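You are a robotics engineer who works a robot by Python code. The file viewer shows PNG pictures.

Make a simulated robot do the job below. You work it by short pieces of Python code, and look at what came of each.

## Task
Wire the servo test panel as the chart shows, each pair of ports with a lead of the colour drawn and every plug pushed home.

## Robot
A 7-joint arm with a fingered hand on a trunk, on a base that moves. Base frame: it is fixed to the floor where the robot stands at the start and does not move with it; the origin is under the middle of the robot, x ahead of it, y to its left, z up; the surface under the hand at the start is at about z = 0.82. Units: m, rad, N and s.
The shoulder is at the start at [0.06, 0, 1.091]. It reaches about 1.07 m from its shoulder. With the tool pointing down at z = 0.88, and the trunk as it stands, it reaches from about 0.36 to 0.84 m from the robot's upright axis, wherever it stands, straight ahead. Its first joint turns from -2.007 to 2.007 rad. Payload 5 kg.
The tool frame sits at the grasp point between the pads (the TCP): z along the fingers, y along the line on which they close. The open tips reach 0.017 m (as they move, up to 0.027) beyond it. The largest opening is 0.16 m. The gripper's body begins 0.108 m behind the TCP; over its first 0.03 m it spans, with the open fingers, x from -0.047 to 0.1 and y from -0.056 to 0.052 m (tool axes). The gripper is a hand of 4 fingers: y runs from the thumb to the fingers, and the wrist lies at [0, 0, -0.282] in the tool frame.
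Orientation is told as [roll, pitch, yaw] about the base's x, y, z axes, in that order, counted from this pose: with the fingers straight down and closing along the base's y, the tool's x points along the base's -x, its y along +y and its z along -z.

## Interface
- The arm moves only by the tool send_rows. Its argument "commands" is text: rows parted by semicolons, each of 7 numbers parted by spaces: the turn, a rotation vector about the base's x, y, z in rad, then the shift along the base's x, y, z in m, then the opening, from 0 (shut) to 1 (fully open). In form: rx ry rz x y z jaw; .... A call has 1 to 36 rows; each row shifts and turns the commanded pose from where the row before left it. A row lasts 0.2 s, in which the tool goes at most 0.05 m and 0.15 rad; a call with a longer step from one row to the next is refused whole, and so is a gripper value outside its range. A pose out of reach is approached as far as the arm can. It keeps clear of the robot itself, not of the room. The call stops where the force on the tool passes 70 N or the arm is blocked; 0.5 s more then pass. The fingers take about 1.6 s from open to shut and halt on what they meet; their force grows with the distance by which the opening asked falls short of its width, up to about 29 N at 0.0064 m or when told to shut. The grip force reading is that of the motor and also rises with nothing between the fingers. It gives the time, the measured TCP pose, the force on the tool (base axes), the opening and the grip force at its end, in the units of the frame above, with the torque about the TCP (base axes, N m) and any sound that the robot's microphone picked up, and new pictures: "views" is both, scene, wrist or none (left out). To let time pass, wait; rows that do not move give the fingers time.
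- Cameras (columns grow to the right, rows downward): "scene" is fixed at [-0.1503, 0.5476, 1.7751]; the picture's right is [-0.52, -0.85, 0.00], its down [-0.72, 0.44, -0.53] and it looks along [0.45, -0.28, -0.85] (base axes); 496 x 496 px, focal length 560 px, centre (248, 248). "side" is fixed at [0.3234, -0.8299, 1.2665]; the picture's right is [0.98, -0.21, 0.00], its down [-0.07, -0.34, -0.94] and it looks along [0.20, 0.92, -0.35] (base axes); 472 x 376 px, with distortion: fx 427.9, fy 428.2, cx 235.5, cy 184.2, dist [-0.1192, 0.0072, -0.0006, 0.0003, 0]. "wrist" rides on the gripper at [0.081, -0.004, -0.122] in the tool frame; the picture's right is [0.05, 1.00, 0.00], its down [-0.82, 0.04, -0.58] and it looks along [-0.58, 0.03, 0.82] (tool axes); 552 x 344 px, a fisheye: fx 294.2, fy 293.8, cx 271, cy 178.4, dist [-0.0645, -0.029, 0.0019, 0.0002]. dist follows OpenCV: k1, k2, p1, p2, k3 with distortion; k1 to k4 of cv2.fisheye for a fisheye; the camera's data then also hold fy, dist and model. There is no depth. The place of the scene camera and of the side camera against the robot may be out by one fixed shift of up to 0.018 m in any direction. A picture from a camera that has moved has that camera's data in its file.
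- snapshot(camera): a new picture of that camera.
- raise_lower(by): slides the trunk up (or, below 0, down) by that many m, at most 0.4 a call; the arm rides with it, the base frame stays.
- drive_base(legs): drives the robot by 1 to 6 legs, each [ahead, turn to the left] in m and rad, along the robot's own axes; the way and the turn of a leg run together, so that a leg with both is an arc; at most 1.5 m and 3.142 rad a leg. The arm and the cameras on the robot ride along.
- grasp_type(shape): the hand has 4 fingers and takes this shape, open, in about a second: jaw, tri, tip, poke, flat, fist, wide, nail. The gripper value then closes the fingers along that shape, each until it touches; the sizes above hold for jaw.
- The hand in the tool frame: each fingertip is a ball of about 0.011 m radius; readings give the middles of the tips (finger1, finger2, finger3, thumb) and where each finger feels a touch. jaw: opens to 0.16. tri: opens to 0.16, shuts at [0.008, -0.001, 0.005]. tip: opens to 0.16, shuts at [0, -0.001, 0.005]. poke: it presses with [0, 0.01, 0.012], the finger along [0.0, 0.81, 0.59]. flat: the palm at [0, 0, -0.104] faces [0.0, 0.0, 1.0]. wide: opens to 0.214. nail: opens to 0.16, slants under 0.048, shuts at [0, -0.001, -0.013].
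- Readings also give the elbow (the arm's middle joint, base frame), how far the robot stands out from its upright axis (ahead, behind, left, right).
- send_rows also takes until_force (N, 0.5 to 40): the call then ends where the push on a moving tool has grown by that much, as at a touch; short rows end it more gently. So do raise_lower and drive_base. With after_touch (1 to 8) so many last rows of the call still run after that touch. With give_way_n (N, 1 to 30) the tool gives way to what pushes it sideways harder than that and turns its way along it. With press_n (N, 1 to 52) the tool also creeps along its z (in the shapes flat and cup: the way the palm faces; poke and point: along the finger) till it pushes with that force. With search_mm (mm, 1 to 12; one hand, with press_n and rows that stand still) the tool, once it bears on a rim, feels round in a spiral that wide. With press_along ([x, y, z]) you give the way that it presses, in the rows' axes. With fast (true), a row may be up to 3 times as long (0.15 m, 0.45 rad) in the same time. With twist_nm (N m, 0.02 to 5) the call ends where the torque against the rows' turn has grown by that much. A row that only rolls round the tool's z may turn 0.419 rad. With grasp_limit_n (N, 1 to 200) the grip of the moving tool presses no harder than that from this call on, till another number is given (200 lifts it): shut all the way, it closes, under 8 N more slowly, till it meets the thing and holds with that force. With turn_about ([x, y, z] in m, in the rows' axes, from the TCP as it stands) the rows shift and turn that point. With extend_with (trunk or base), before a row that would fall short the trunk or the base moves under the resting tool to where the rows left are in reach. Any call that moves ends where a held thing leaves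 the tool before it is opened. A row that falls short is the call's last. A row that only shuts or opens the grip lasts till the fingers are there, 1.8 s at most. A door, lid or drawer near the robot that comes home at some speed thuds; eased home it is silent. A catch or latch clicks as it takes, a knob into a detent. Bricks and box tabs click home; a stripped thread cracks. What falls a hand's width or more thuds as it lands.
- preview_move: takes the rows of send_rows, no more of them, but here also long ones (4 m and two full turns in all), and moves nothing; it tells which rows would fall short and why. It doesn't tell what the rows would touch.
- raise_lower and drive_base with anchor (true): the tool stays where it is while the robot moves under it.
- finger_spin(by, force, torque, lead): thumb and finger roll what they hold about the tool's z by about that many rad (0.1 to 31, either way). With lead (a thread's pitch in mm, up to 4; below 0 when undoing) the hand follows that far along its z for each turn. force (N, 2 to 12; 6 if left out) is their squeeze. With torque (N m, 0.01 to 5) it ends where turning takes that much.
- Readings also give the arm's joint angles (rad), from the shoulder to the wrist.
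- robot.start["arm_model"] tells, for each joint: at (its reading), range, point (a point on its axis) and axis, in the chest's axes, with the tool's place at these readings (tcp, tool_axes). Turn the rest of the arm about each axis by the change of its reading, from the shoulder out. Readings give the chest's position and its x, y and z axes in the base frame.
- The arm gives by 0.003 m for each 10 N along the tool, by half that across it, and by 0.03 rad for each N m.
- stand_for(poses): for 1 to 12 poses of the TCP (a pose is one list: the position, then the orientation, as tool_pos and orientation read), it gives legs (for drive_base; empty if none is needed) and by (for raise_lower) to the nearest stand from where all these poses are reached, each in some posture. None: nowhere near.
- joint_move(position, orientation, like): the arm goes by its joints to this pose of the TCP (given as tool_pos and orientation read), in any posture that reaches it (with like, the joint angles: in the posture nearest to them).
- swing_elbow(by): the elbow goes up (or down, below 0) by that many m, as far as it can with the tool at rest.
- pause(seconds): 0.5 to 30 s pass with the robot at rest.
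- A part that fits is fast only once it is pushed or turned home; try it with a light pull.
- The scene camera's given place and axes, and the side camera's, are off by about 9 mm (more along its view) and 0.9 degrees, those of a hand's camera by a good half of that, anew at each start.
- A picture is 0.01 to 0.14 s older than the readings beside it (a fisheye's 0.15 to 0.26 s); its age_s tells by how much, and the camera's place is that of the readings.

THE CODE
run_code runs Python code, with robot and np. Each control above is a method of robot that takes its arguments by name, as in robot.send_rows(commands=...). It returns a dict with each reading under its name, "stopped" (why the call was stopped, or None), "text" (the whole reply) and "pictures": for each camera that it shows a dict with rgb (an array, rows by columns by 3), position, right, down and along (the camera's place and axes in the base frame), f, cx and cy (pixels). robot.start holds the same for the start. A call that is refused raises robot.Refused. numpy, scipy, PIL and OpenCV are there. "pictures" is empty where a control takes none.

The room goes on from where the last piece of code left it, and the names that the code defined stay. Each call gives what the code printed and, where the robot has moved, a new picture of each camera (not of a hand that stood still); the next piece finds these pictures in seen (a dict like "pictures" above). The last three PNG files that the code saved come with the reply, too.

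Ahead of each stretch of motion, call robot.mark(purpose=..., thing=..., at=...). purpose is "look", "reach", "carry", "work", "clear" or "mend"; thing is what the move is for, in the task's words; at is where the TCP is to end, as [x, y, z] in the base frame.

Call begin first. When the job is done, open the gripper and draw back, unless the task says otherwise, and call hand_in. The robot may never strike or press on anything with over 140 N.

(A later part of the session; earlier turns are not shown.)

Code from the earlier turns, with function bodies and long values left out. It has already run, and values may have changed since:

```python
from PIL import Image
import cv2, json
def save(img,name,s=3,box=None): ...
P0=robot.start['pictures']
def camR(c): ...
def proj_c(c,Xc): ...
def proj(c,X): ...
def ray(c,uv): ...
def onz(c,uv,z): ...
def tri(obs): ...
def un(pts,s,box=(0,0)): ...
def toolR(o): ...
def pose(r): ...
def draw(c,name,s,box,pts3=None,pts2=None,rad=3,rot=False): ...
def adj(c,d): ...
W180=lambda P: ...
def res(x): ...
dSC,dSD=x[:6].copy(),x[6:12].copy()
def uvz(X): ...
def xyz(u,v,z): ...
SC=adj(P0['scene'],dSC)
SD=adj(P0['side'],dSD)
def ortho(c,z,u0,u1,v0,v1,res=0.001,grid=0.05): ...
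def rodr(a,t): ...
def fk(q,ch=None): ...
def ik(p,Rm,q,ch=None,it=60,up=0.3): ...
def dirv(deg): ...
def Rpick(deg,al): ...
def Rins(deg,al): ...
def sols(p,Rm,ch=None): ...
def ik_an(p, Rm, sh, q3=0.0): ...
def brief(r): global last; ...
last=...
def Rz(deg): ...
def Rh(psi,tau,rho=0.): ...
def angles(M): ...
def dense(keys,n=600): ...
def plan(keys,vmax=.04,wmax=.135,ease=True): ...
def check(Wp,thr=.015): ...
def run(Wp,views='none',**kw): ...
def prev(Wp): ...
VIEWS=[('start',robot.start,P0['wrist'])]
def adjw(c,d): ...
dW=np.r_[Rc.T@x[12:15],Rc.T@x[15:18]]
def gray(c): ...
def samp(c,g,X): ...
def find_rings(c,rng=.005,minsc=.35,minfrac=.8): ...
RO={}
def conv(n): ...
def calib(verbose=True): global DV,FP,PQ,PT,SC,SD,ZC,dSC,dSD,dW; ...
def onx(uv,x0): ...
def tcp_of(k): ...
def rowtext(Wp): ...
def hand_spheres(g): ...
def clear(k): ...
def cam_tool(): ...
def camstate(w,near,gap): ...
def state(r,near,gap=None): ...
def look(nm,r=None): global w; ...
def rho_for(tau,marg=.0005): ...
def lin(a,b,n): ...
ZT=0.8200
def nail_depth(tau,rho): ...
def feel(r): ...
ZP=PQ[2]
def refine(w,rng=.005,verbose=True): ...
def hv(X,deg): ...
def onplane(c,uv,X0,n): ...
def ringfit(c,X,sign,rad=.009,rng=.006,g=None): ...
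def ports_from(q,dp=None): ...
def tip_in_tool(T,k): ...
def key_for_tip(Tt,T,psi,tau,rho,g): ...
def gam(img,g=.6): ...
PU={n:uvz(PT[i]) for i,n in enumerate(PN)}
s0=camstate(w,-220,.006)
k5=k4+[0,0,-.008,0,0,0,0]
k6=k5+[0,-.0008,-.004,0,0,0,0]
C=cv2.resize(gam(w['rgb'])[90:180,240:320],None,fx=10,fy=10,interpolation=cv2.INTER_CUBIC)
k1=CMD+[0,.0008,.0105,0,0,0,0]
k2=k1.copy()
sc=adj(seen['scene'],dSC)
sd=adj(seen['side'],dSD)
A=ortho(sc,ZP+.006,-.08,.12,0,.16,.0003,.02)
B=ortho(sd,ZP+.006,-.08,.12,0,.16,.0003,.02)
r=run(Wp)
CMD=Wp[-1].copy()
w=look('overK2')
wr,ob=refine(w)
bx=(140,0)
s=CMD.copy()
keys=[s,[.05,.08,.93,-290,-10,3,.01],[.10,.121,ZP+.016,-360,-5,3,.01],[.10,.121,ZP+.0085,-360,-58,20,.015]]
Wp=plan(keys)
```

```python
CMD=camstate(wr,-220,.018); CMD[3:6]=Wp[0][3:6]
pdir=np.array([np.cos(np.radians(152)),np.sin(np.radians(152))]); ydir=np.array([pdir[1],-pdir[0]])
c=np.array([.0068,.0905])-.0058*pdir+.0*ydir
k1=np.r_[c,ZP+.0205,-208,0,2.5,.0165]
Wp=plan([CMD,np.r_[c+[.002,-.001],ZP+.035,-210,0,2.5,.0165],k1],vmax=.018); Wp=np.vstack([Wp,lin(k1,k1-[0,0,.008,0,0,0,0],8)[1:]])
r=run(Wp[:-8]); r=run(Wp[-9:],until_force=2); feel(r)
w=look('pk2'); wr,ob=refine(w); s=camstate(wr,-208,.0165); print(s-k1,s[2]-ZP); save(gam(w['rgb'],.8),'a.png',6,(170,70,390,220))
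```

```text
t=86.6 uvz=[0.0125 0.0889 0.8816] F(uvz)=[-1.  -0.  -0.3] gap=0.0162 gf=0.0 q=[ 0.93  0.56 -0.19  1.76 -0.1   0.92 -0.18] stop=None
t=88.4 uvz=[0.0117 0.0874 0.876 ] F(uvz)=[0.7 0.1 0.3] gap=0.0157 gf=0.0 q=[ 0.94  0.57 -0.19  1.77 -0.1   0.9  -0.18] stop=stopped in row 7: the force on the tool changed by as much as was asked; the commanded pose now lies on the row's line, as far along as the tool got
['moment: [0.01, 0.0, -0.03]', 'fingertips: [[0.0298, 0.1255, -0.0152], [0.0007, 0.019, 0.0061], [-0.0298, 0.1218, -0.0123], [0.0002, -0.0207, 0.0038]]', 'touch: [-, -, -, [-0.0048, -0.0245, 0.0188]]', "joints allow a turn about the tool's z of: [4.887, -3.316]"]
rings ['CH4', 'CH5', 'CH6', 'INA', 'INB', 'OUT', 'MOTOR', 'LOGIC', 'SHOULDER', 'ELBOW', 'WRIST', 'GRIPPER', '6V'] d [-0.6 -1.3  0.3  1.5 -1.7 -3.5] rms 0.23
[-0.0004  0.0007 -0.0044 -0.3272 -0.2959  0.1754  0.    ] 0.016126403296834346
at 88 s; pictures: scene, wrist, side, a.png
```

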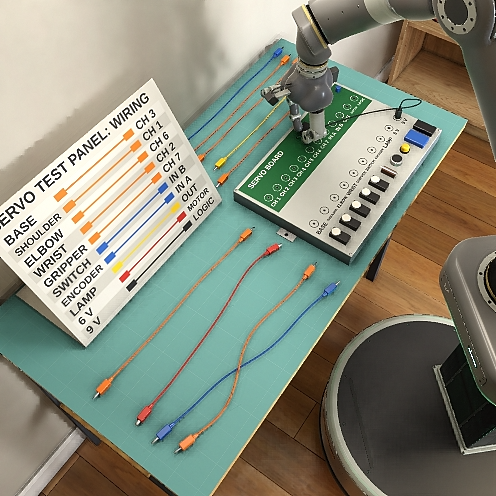

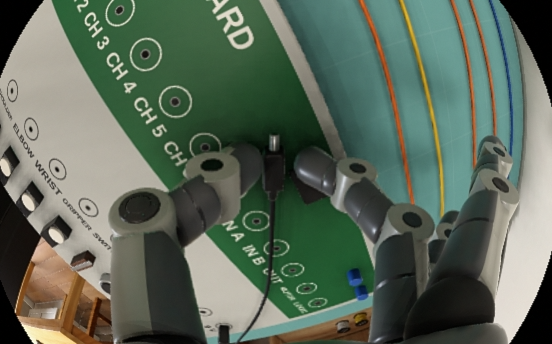

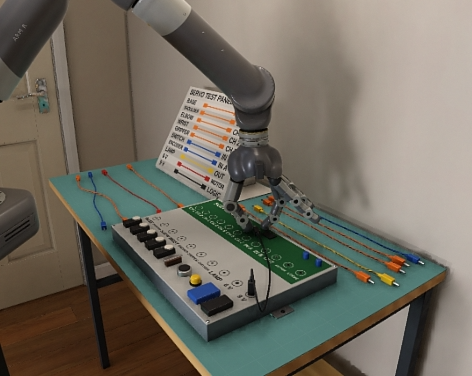

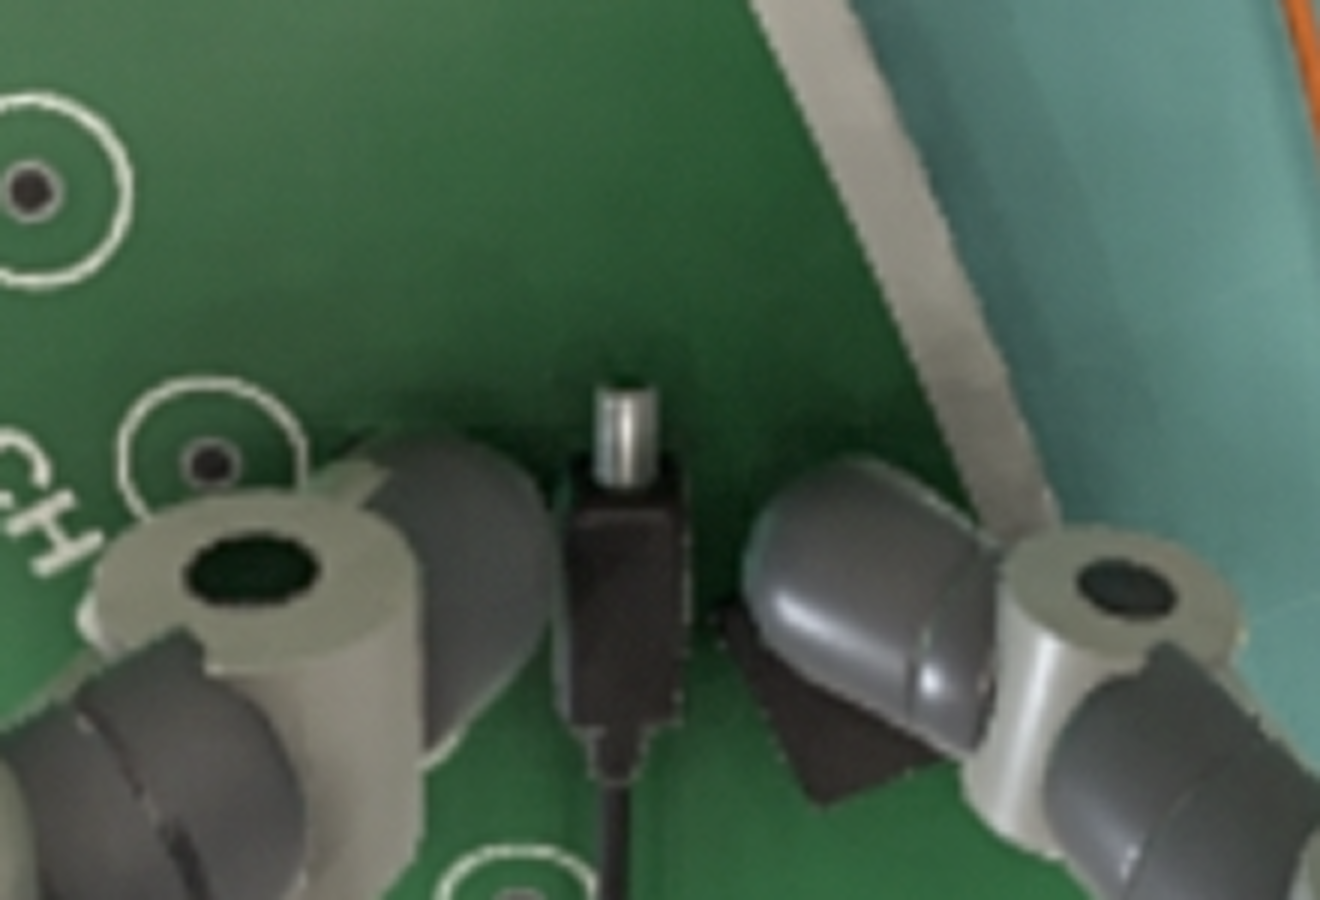

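```python
HORN=[uvz(tri([(SC,un(a,7,(225,70))),(SD,un(b,6,(100,185)))])) for a,b in zip([(778,1131),(849,1036),(920,945),(988,857),(1053,770)],[(221,198),(262,239),(308,281),(357,325),(412,373)])]
print(np.array(HORN)-[0,0,ZP])
print('servo5 top corners',[ (uvz(tri([(SC,un(a,7,(225,70))),(SD,un(b,6,(100,185)))]))-[0,0,ZP]).round(4) for a,b in (((1113,838),(320,398)),((1150,795),(348,420)))])
A=ortho(wr,ZP+.018,-.2,.03,-.17,-.03,.0003,.02); w19=adjw(adj(VIEWS[19][2],DV[19]),dW); B=ortho(w19,ZP+.018,-.2,.03,-.17,-.03,.0003,.02)
Image.fromarray(np.hstack([A,B])).save('a.png'); save(P0['side']['rgb'],'b.png',16,(120,210,195,270))
```

```text
[[-0.1761 -0.1092  0.0137]
 [-0.1353 -0.1096  0.0132]
 [-0.0944 -0.11    0.0131]
 [-0.0539 -0.1103  0.0132]
 [-0.0129 -0.1101  0.0131]]
servo5 top corners [array([-0.0227, -0.1377,  0.0086]), array([-0.002 , -0.1383,  0.0098])]
at 88 s; pictures: a.png, b.png
```

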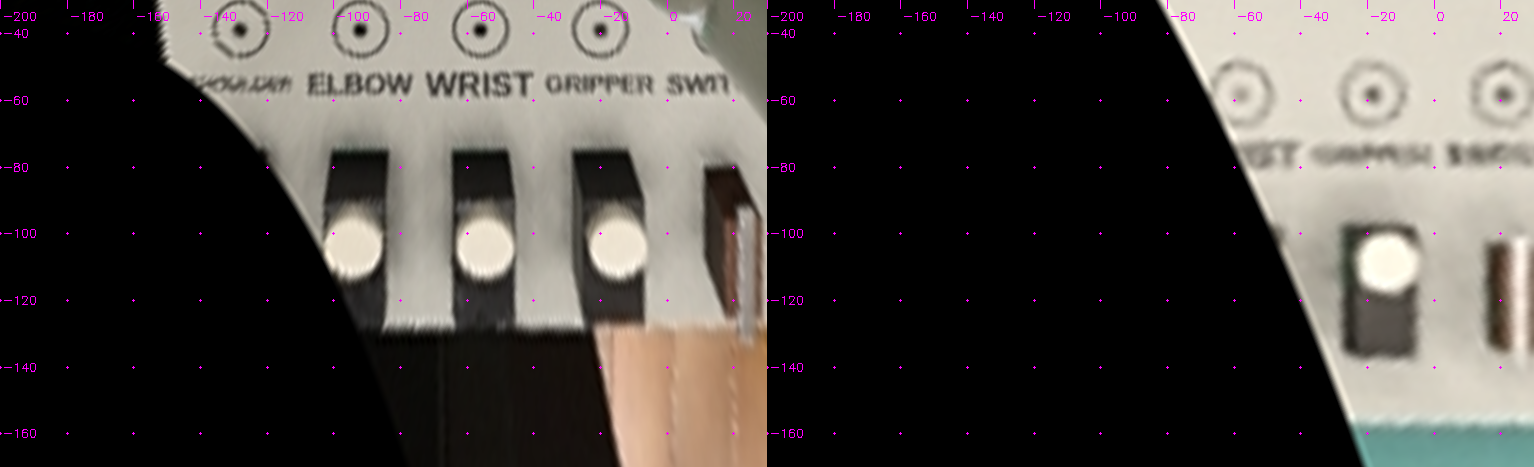

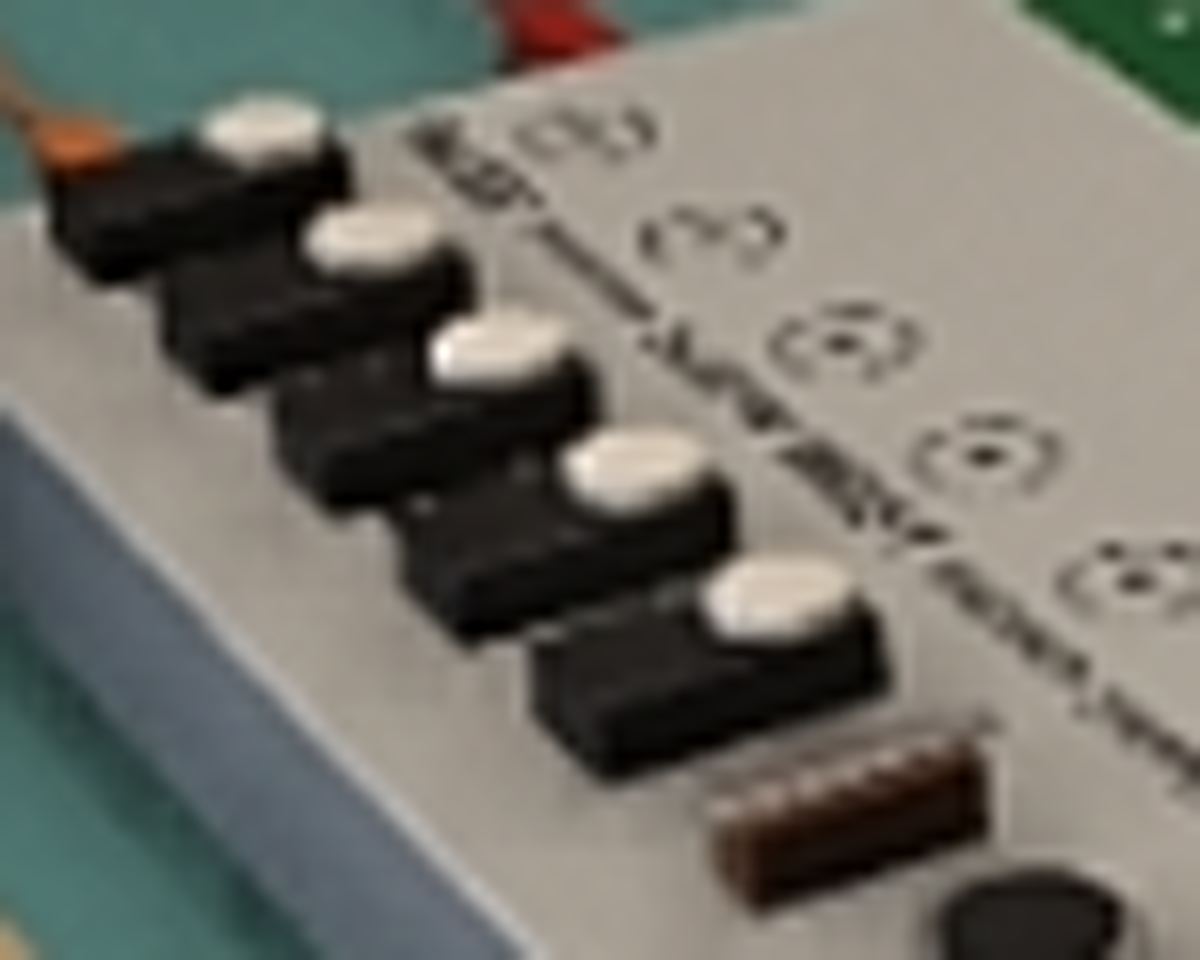

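```python
PIN=np.array([.0012,.0002,.005])
def nail_depth(tau,rho):
    t=np.radians(abs(tau)); return .0142*np.cos(t)+.0097*np.sin(t)+.026*np.sin(np.radians(rho))
import inspect
_clear_src=None
def clear(k):
    M=Rh(*k[3:6]); p=tcp_of(k); out={}
    for nm,a,b,c,rad in hand_spheres(k[6]):
        q=uvz(p+M@[a,b,c]); u,v,z=q
        def box(lo,hi): 
            d=np.maximum(np.array(lo)-q,q-np.array(hi)); return np.linalg.norm(np.maximum(d,0))+min(d.max(),0)
        dd={'table':box([-.735,-.192,.7],[.315,.345,ZT]),'panel':box([-.203,-.163,.7],[.218,.125,ZP]),'servos':min(box([h[0]-.01,-.138,.7],[h[0]+.01,-.098,ZP+.0105]) for h in HORN),
            'ctrl':box([.02,-.138,.7],[.125,-.098,ZP+.02]),'batt':box([.13,-.143,.7],[.21,-.092,ZP+.016]),'caps':box([.15,.094,.7],[.196,.105,ZP+.014]),'wall':.362-v}
        for n in PLUGGED: dd[n]=box(PU[n]-[.006,.006,0],PU[n]+[.006,.006,.034])
        dn=max(-(v-.1445)*.866+(z-ZT)*.5,z-1.105); du=max(u+.215,-.636-u); dd['chart']=np.hypot(max(dn,0),max(du,0))+min(max(dn,du),0)
        for o,x in dd.items(): out[nm+'/'+o]=min(out.get(nm+'/'+o,9),x-rad)
    return out
PLUGGED=['9V']
def hand_spheres(g):
    e=max(g,.012)/2+.0098; d=e-.0225; sq=g<.01
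    S=[('fing',0,e-.001,.0047,.0105),('thumb',0,-e-.001,.0047,.0105),('f2d',0,.040+d*.9,-.0125,.012),('f2k',0,.0555+d*.6,-.05,.013),('thd',0,-.036+-d*.9,-.0185,.013),('thk',0,-.060-d*.6,-.05,.016)]
    for sx,nm in ((.03,'sp1'),(-.03,'sp3')):
        S+=[(nm,sx,.095,.004,.0105),(nm+'d',sx,.087,-.023,.012),(nm+'k',sx,.072,-.06,.013),(nm+'k',sx,.055,-.088,.014)] if sq else [(nm,sx,.1225,-.0125,.0105),(nm+'d',sx,.1054,-.035,.012),(nm+'k',sx,.081,-.0655,.013),(nm+'k',sx,.06,-.09,.014)]
    S+=[('palm',0,0,-.15,.056),('box',-.045,0,-.125,.015),('cam',.085,-.004,-.123,.019),('wr',0,0,-.22,.04),('wr',0,0,-.282,.06)]
    return S
CMD=camstate(wr,-208,.0165); CMD[3:6]=[-208,0,2.5]
k=CMD.copy(); k[6]=.007; k[:2]-=.001*ydir
r=run(np.vstack([CMD,k,k,k]),grasp_limit_n=4); feel(r); CMD=k.copy()
h=HORN[3]
robot.mark(purpose='carry',thing='black lead',at=list(xyz(h[0],-.121,ZP+.034)))
keys=[CMD,CMD+[0,-.002,.014,0,0,0,0],[-.01,.03,ZP+.06,-170,0,2.5,.007],[h[0],-.10,ZP+.055,-100,0,2.5,.007],[h[0],-.1215,ZP+.036,-90,0,2.5,.007]]
Wp=plan(keys,vmax=.025); Wp=np.vstack([CMD,CMD+[0,0,.005,0,0,0,0],Wp[1:]]+[Wp[-1]]*2); check(Wp)
r=run(Wp); feel(r); CMD=Wp[-1].copy(); w=look('overHorn'); print(camstate(w,-90,0)-CMD); save(gam(w['rgb'],.8),'a.png',6,(170,70,390,220))
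```

```text
t=89.4 uvz=[0.0116 0.0876 0.8767] F(uvz)=[-0.4  0.6 -0.8] gap=0.0123 gf=4.1 q=[ 0.93  0.56 -0.19  1.77 -0.1   0.9  -0.18] stop=None
['moment: [0.0, 0.02, 0.01]', 'fingertips: [[0.0295, 0.1144, -0.0055], [-0.0002, 0.0144, 0.005], [-0.0301, 0.1143, -0.0063], [0.0001, -0.0164, 0.0038]]', 'touch: [-, [-0.0001, 0.0061, 0.0078], -, [-0.0001, -0.0056, 0.0083]]', "joints allow a turn about the tool's z of: [4.887, -3.316]"]
rows 21 tight: {'fing/panel': (6, 0), 'thumb/panel': (5, 0)}
t=93.0 uvz=[-0.0496 -0.0673  0.9176] F(uvz)=[0.2 1.5 0.9] gap=0.0069 gf=3.9 q=[ 1.2   0.17  0.1   2.25 -0.17  0.84 -1.72] stop=stopped in row 16: the held thing left the tool; the commanded pose is now the measured one
['moment: [0.0, 0.01, -0.03]', 'fingertips: [[0.0307, 0.1181, -0.0092], [0.0, 0.0097, 0.0034], [-0.0298, 0.1189, -0.0113], [-0.0005, -0.0139, 0.0032]]', "joints allow a turn about the tool's z of: [4.887, -1.396]"]
[  0.0035   0.0539   0.0207 -25.529    0.0893   0.3194  -0.007 ]
at 93 s; pictures: scene, wrist, side, a.png
```

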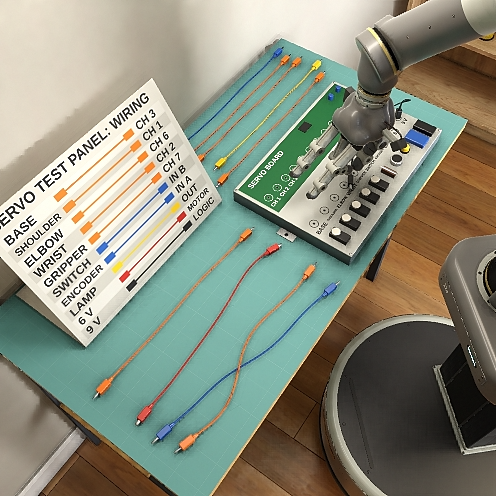

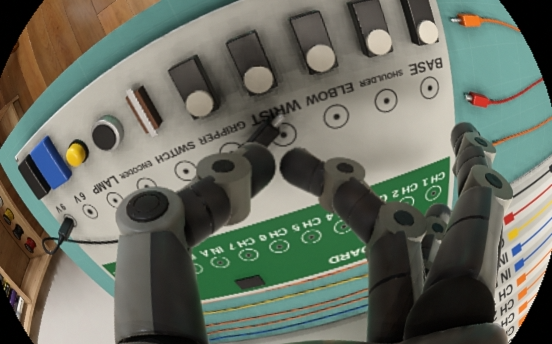

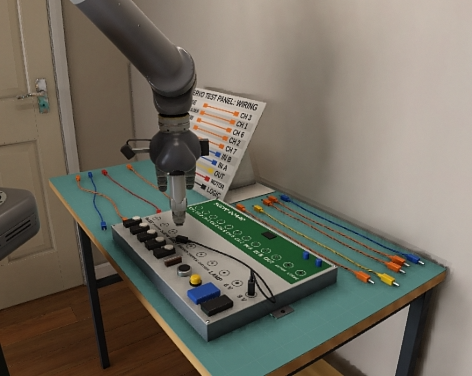

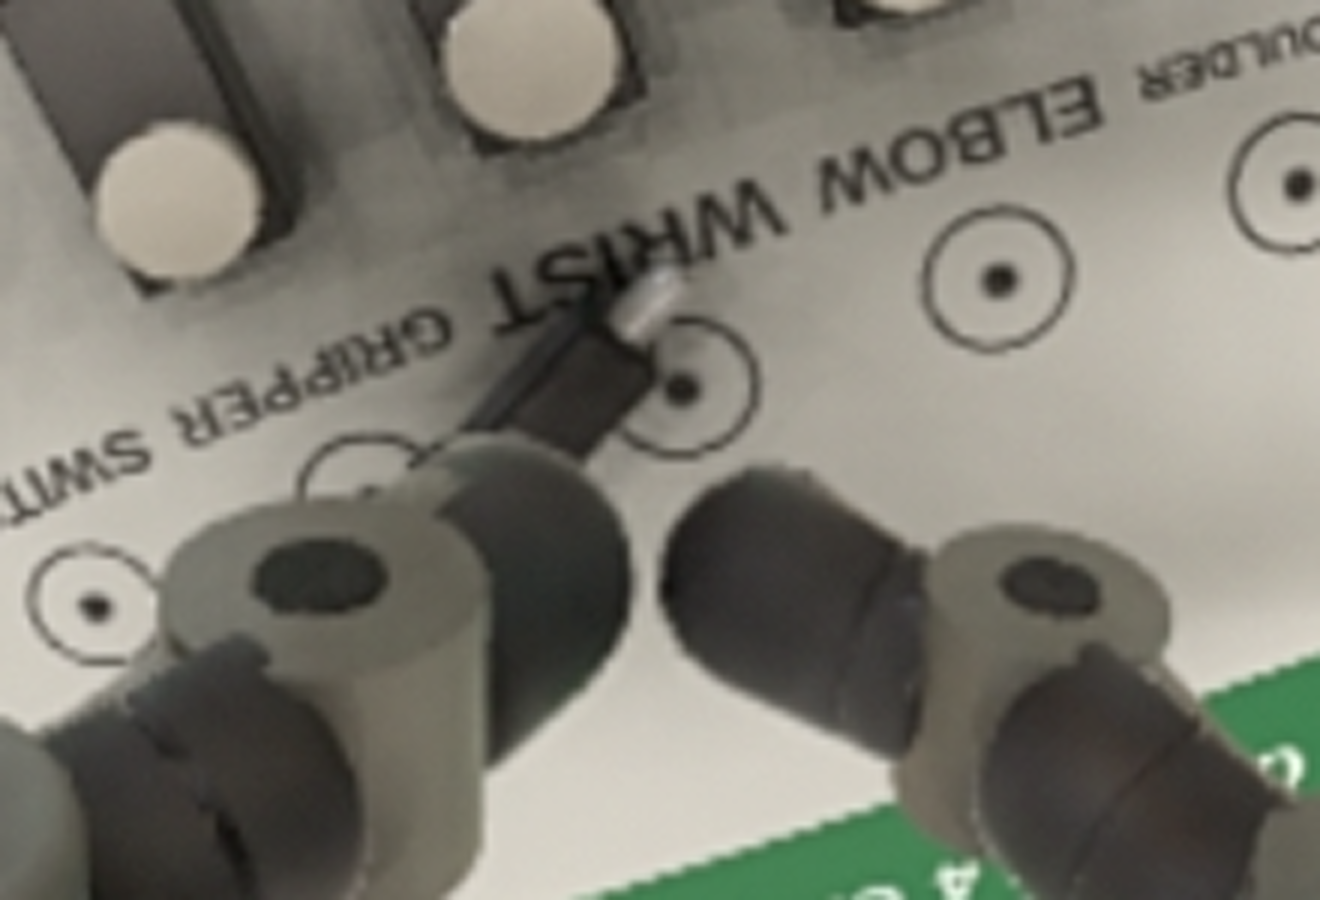

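```python
w=look('fellK'); wr,ob=refine(w); RO[len(VIEWS)-1]=ob
bx=(170,70)
q=uvz(onz(wr,un([(585,330),(658,372),(500,425),(580,462)],6,bx),ZP+.012)); print(q,uvz(onz(wr,un([(672,275),(628,328)],6,bx),ZP+.006)))
d=(q[0]-q[2])+(q[1]-q[3]); print(np.degrees(np.arctan2(d[1],d[0])))
print('horns',uvz(onz(wr,un([(178,200),(532,55)],6,bx),ZP+.0133)))
print(camstate(wr,-110,0))
sd=adj(robot.snapshot(camera='side')['pictures']['side'],dSD); save(gam(sd['rgb'],.8),'a.png',9,(150,210,300,320))
save(gam(w['rgb'],.8),'b.png',6,(170,70,390,220))
```

```text
rings ['CH5', 'CH6', 'CH7', 'INA', 'WRIST', 'SWITCH', 'ENCODER', 'LAMP', '6V'] d [-5.5 -5.6  0.7  0.6 -3.5 35.3] rms 0.17
[[-0.0472 -0.0772  0.8685]
 [-0.0529 -0.0692  0.8685]
 [-0.0339 -0.0696  0.8685]
 [-0.0406 -0.0616  0.8685]] [[-0.0581 -0.0773  0.8625]
 [-0.0511 -0.0728  0.8625]]
-149.3558816996011
horns [[-0.0128 -0.1098  0.8698]
 [-0.0537 -0.1098  0.8698]]
[  -0.0503   -0.0738    0.9142 -113.4972    0.2865    2.8563    0.    ]
at 93 s; pictures: a.png, b.png
```

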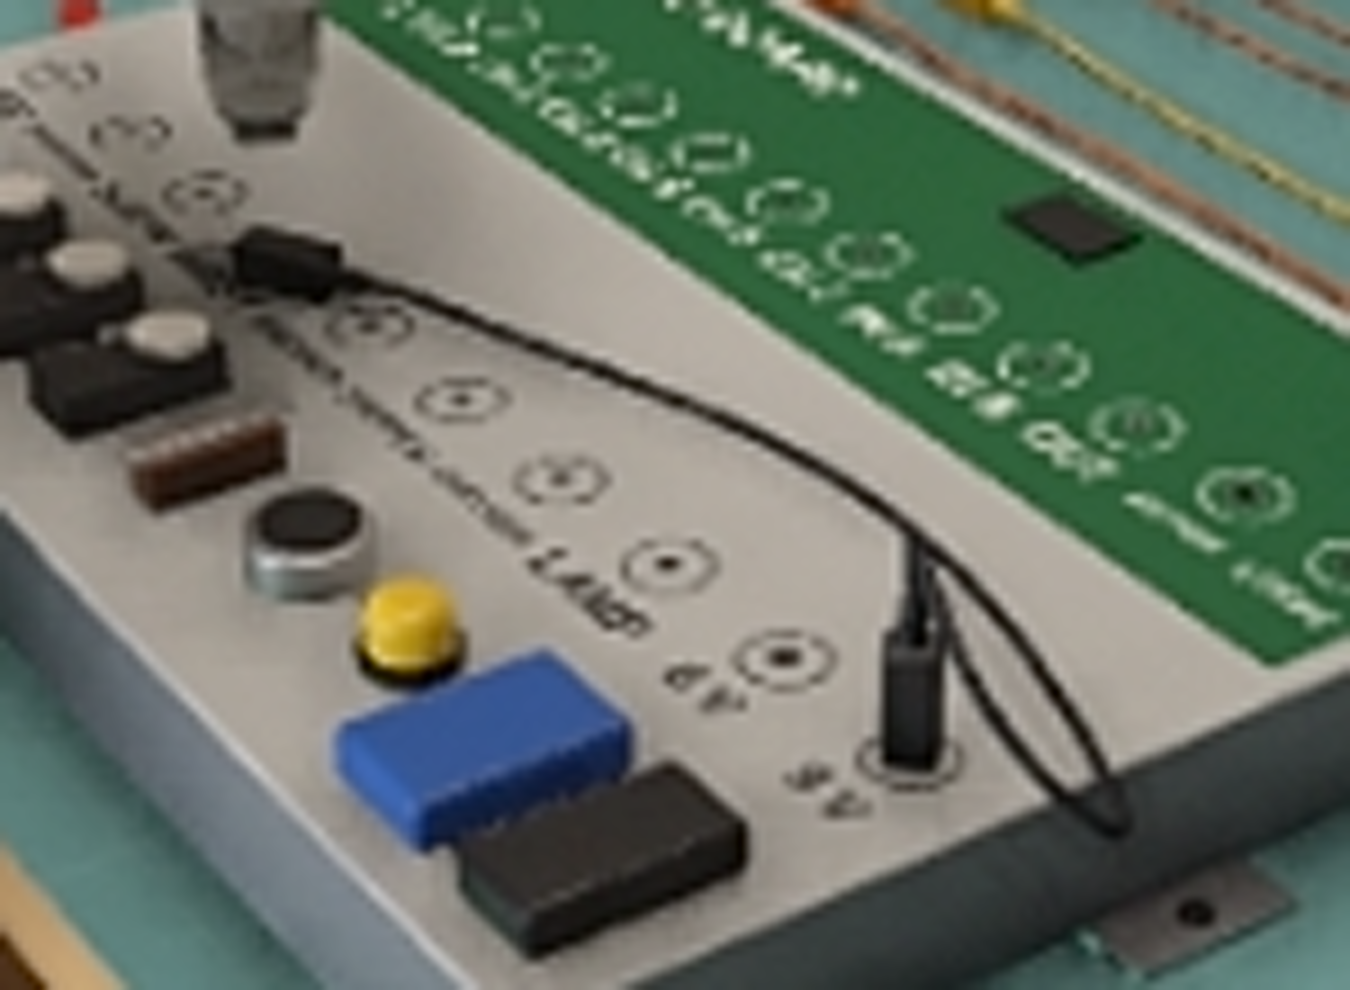

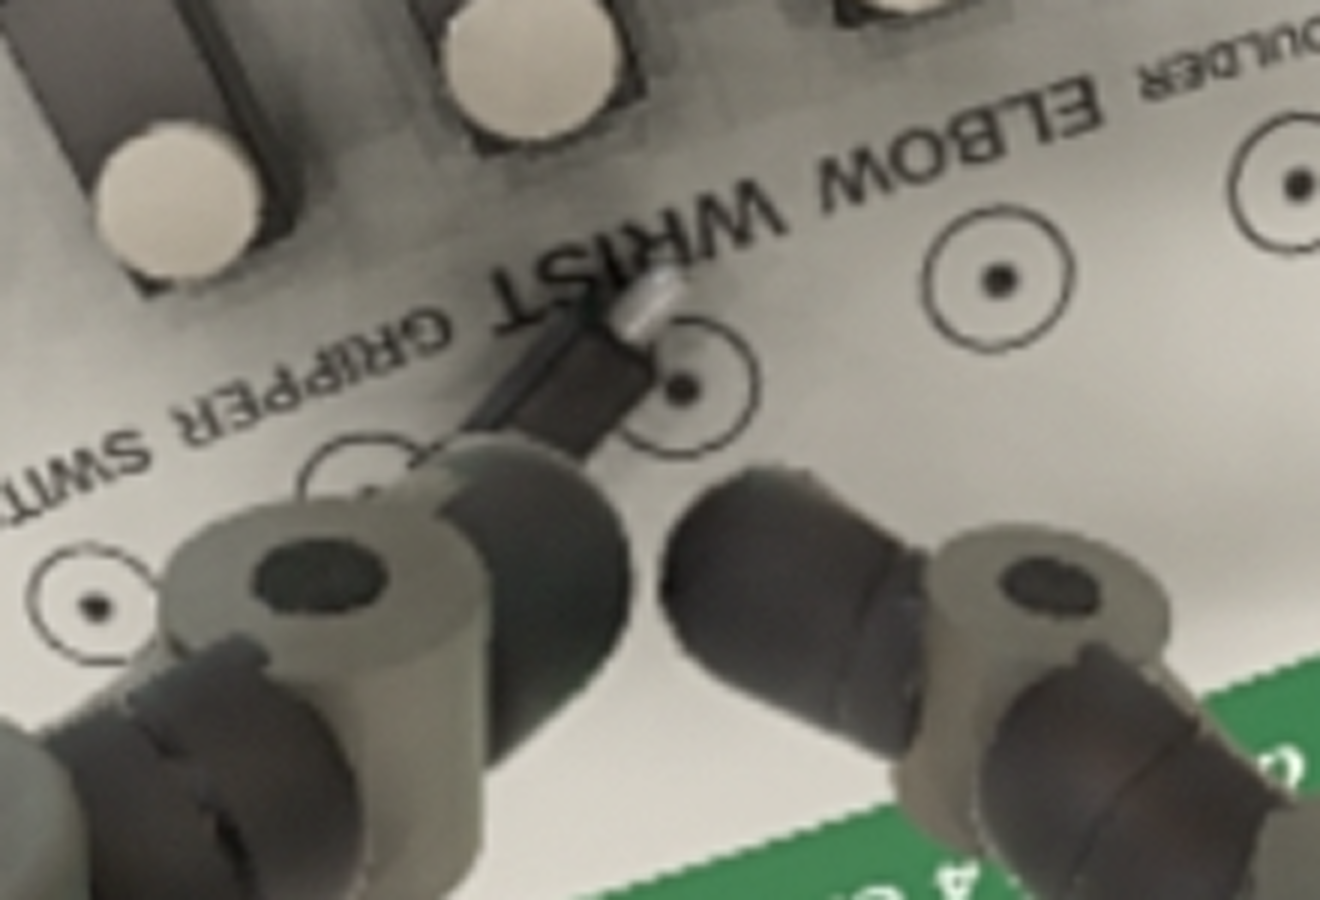

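```python
CMD=(camstate(w,-115,.017)+state(last,-115,.017))/2; print(CMD)
robot.mark(purpose='mend',thing='black lead',at=list(xyz(-.038,-.066,ZP+.02)))
k1=np.r_[-.0382,-.0658,ZP+.0195,-148,0,0,.017]
Wp=plan([CMD,np.r_[k1[:2],ZP+.033,-146,0,.5,.017],k1],vmax=.015,wmax=.12); check(Wp)
r=run(Wp); r=run(lin(k1,k1-[0,0,.008,0,0,0,0],8),until_force=3); feel(r)
k=state(r,-148,.017); k2=k.copy(); k2[6]=.007
r=run(np.vstack([k,k2,k2,k2]),grasp_limit_n=3,press_n=3); feel(r); print(r['text'].split('\n')[-1])
w=look('pk3'); wr,ob=refine(w); s=camstate(wr,-148,.007); print(s-k1,s[2]-ZP); save(gam(w['rgb'],.8),'a.png',6,(170,70,390,220))
```

```text
[  -0.0505   -0.0679    0.9129 -115.5313    0.102     2.7562    0.017 ]
rows 7 tight: {'fing/panel': (9, 7), 'thumb/panel': (9, 7), 'thumb/servos': (9, 7)}
t=94.9 uvz=[-0.036  -0.0663  0.8801] F(uvz)=[-0.5 -0.3  0.5] gap=0.0167 gf=0.1 q=[ 1.1   0.26 -0.01  2.25 -0.18  0.74 -1.11] stop=None
t=97.0 uvz=[-0.0367 -0.0663  0.8741] F(uvz)=[ 0.1 -0.1  1. ] gap=0.0168 gf=0.0 q=[ 1.09  0.27 -0.01  2.25 -0.18  0.72 -1.1 ] stop=stopped in row 8: the force on the tool changed by as much as was asked; the commanded pose now lies on the row's line, as far along as the tool got
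['moment: [-0.01, 0.02, 0.04]', 'fingertips: [[0.0301, 0.1244, -0.0149], [-0.0002, 0.0188, 0.006], [-0.0298, 0.1249, -0.0154], [0.0001, -0.0214, 0.0044]]', 'touch: [-, -, -, [-0.004, -0.023, 0.0187]]', "joints allow a turn about the tool's z of: [6.283, -2.269]"]
t=98.9 uvz=[-0.0366 -0.0665  0.8736] F(uvz)=[-0.1 -0.9  3.3] gap=0.0129 gf=3.4 q=[ 1.09  0.28 -0.01  2.25 -0.18  0.72 -1.1 ] stop=None
['moment: [-0.06, 0.02, 0.0]', 'fingertips: [[0.0295, 0.1101, -0.0036], [-0.0001, 0.0149, 0.005], [-0.0303, 0.1116, -0.0037], [-0.0003, -0.0185, 0.0036]]', 'touch: [-, [0.0005, 0.005, 0.0065], -, [-0.0022, -0.016, 0.0152]]', "joints allow a turn about the tool's z of: [6.283, -2.269]"]
chest axes: [[0.3993, 0.9168, 0.0001], [-0.9168, 0.3993, -0.0001], [-0.0001, -0.0001, 1.0]]
rings ['CH1', 'CH2', 'CH4', 'CH7', 'INA', 'INB', 'OUT', 'MOTOR', 'LOGIC', 'SHOULDER', 'ELBOW', 'WRIST', 'ENCODER'] d [ 0.8 -1.4  1.8  1.   2.5 -1.6] rms 0.16
[ 0.0014 -0.0001 -0.0054  0.0707 -0.3231  0.0812 -0.01  ] 0.014101531949569757
at 99 s; pictures: scene, wrist, side, a.png
```

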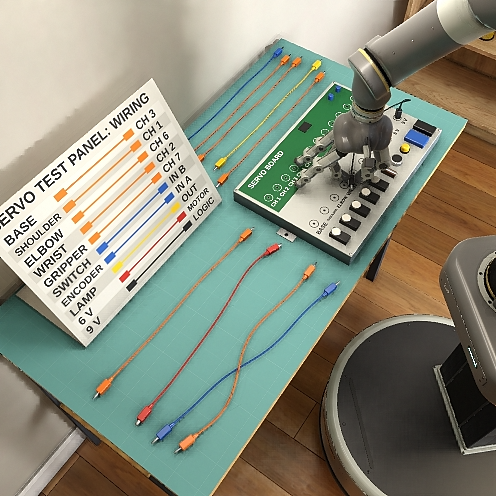

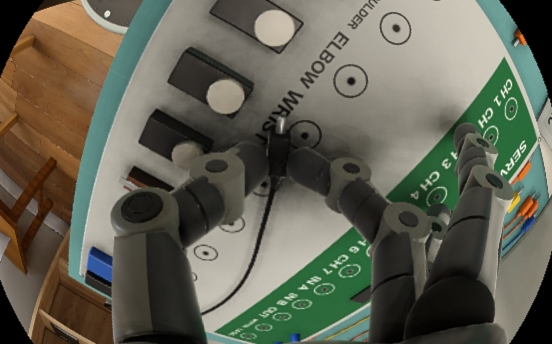

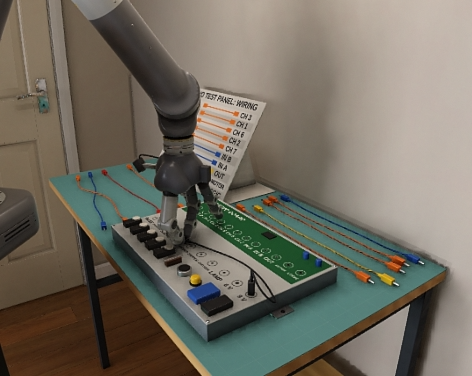

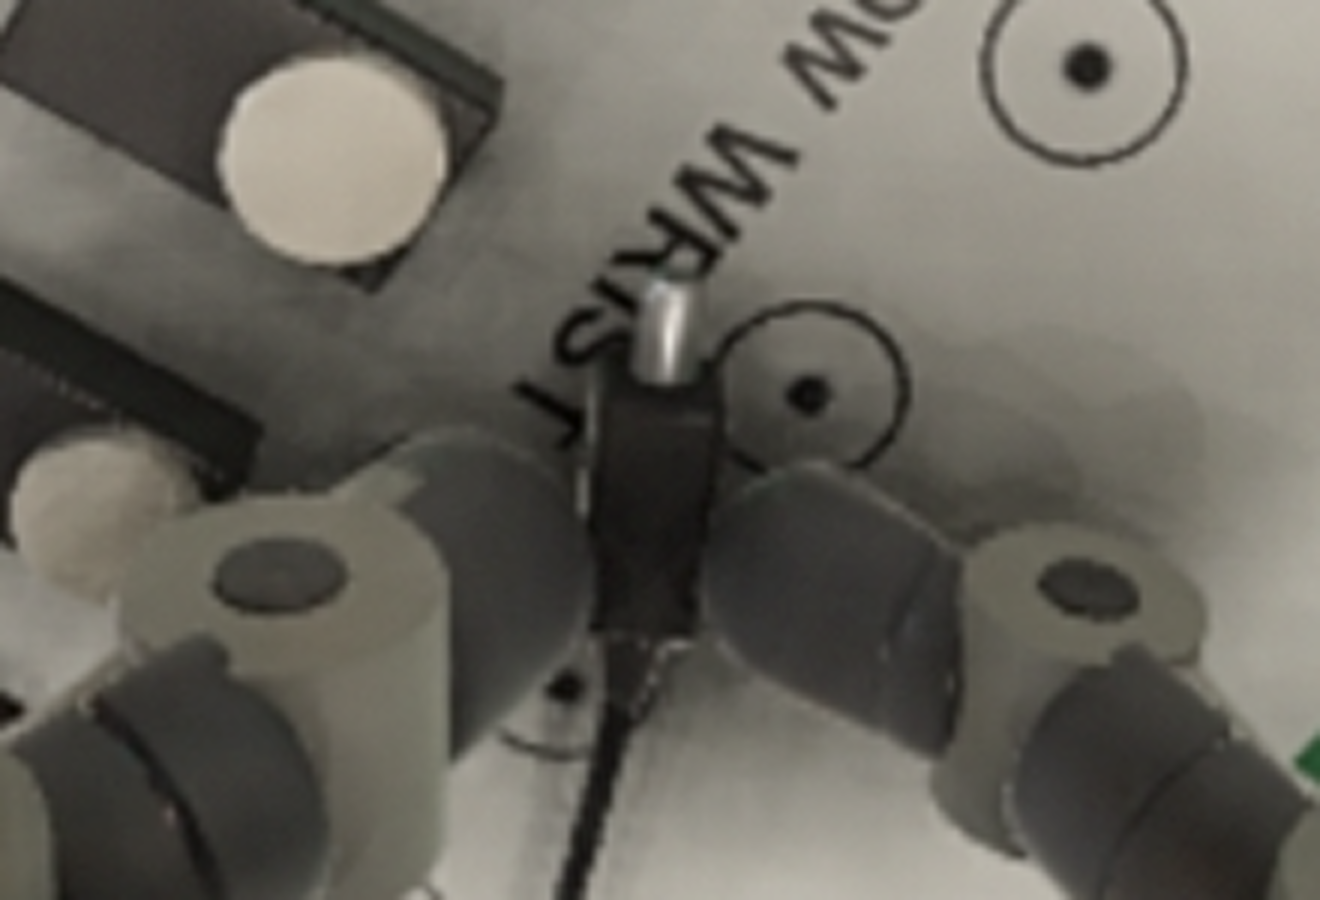

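```python
CMD=s.copy(); CMD[2]-=.0012; CMD[3:6]=[-148,0,0]
robot.mark(purpose='carry',thing='black lead',at=list(xyz(-.0537,-.112,ZP+.033)))
kf=np.r_[-.0537,-.112,ZP+.032,-89,0,0,.007]
keys=[CMD+[0,0,.008,0,0,0,0],[-.043,-.075,ZP+.033,-135,0,0,.007],[-.052,-.103,ZP+.036,-100,0,0,.007],kf]
Wp=np.vstack([CMD,plan(keys,vmax=.012,wmax=.13)]); check(Wp)
r=run(Wp); feel(r)
if not r['stopped']:
    r=run(lin(kf,kf-[0,0,.007,0,0,0,0],7),until_force=1.8); feel(r)
w=look('onHorn'); wr,ob=refine(w); s=camstate(wr,-90,.007); print(s-kf,s[2]-ZP); save(gam(w['rgb'],.8),'a.png',6,(170,70,390,220))
```

```text
rows 11 tight: {'fing/panel': (3, 0), 'fing/servos': (12, 11), 'thumb/panel': (3, 0), 'thumb/servos': (8, 0), 'thd/servos': (14, 0), 'sp1/panel': (3, 0), 'sp1/servos': (13, 11), 'sp3/panel': (3, 0)}
t=100.3 uvz=[-0.0438 -0.0789  0.8939] F(uvz)=[ 0.4 -0.3 -0.7] gap=0.0088 gf=2.5 q=[ 1.13  0.2   0.04  2.28 -0.2   0.76 -1.4 ] stop=stopped in row 6: the held thing left the tool; the commanded pose is now the measured one
['moment: [-0.02, -0.01, -0.01]', 'fingertips: [[0.0302, 0.1176, -0.0084], [0.0005, 0.0123, 0.0044], [-0.0304, 0.1182, -0.0095], [0.0, -0.0164, 0.0029]]', "joints allow a turn about the tool's z of: [6.283, -1.745]"]
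rings ['CH2', 'CH5', 'CH6', 'CH7', 'INA', 'INB', 'OUT', 'BASE', 'SHOULDER', 'ELBOW'] d [-1.5 -2.   1.4  1.3 -1.2 17.7] rms 0.24
[  0.0086   0.0318   0.0024 -40.008   -0.0201   0.248    0.    ] 0.034412843636562496
at 100 s; pictures: scene, wrist, side, a.png
```

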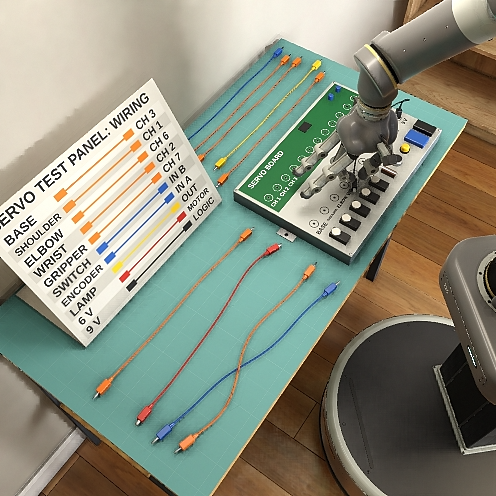

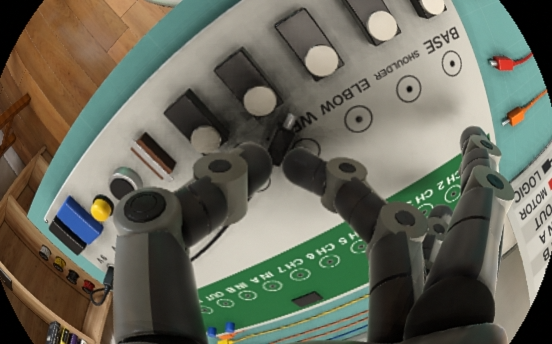

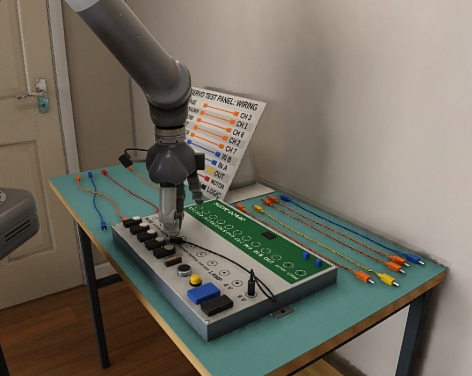

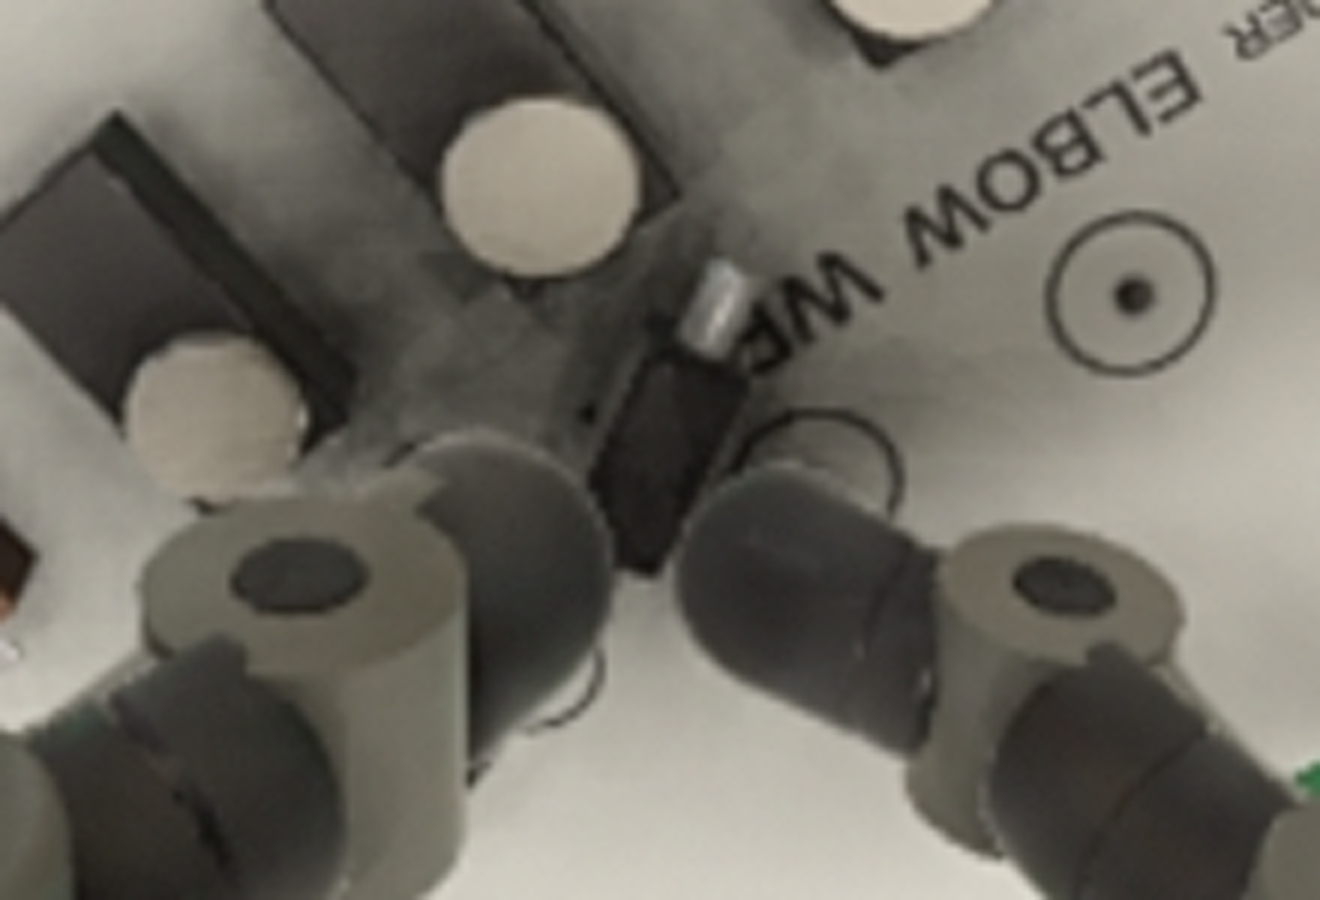

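```python
sd=adj(robot.snapshot(camera='side')['pictures']['side'],dSD); sc=adj(robot.snapshot(camera='scene')['pictures']['scene'],dSC)
save(gam(sd['rgb'],.7),'a.png',11,(160,225,295,315)); save(gam(sc['rgb'],.8),'b.png',16,(370,85,430,135)); save(gam(w['rgb'],.6),'c.png',8,(60,200,260,330))
```

```text
at 100 s; pictures: a.png, b.png, c.png
```

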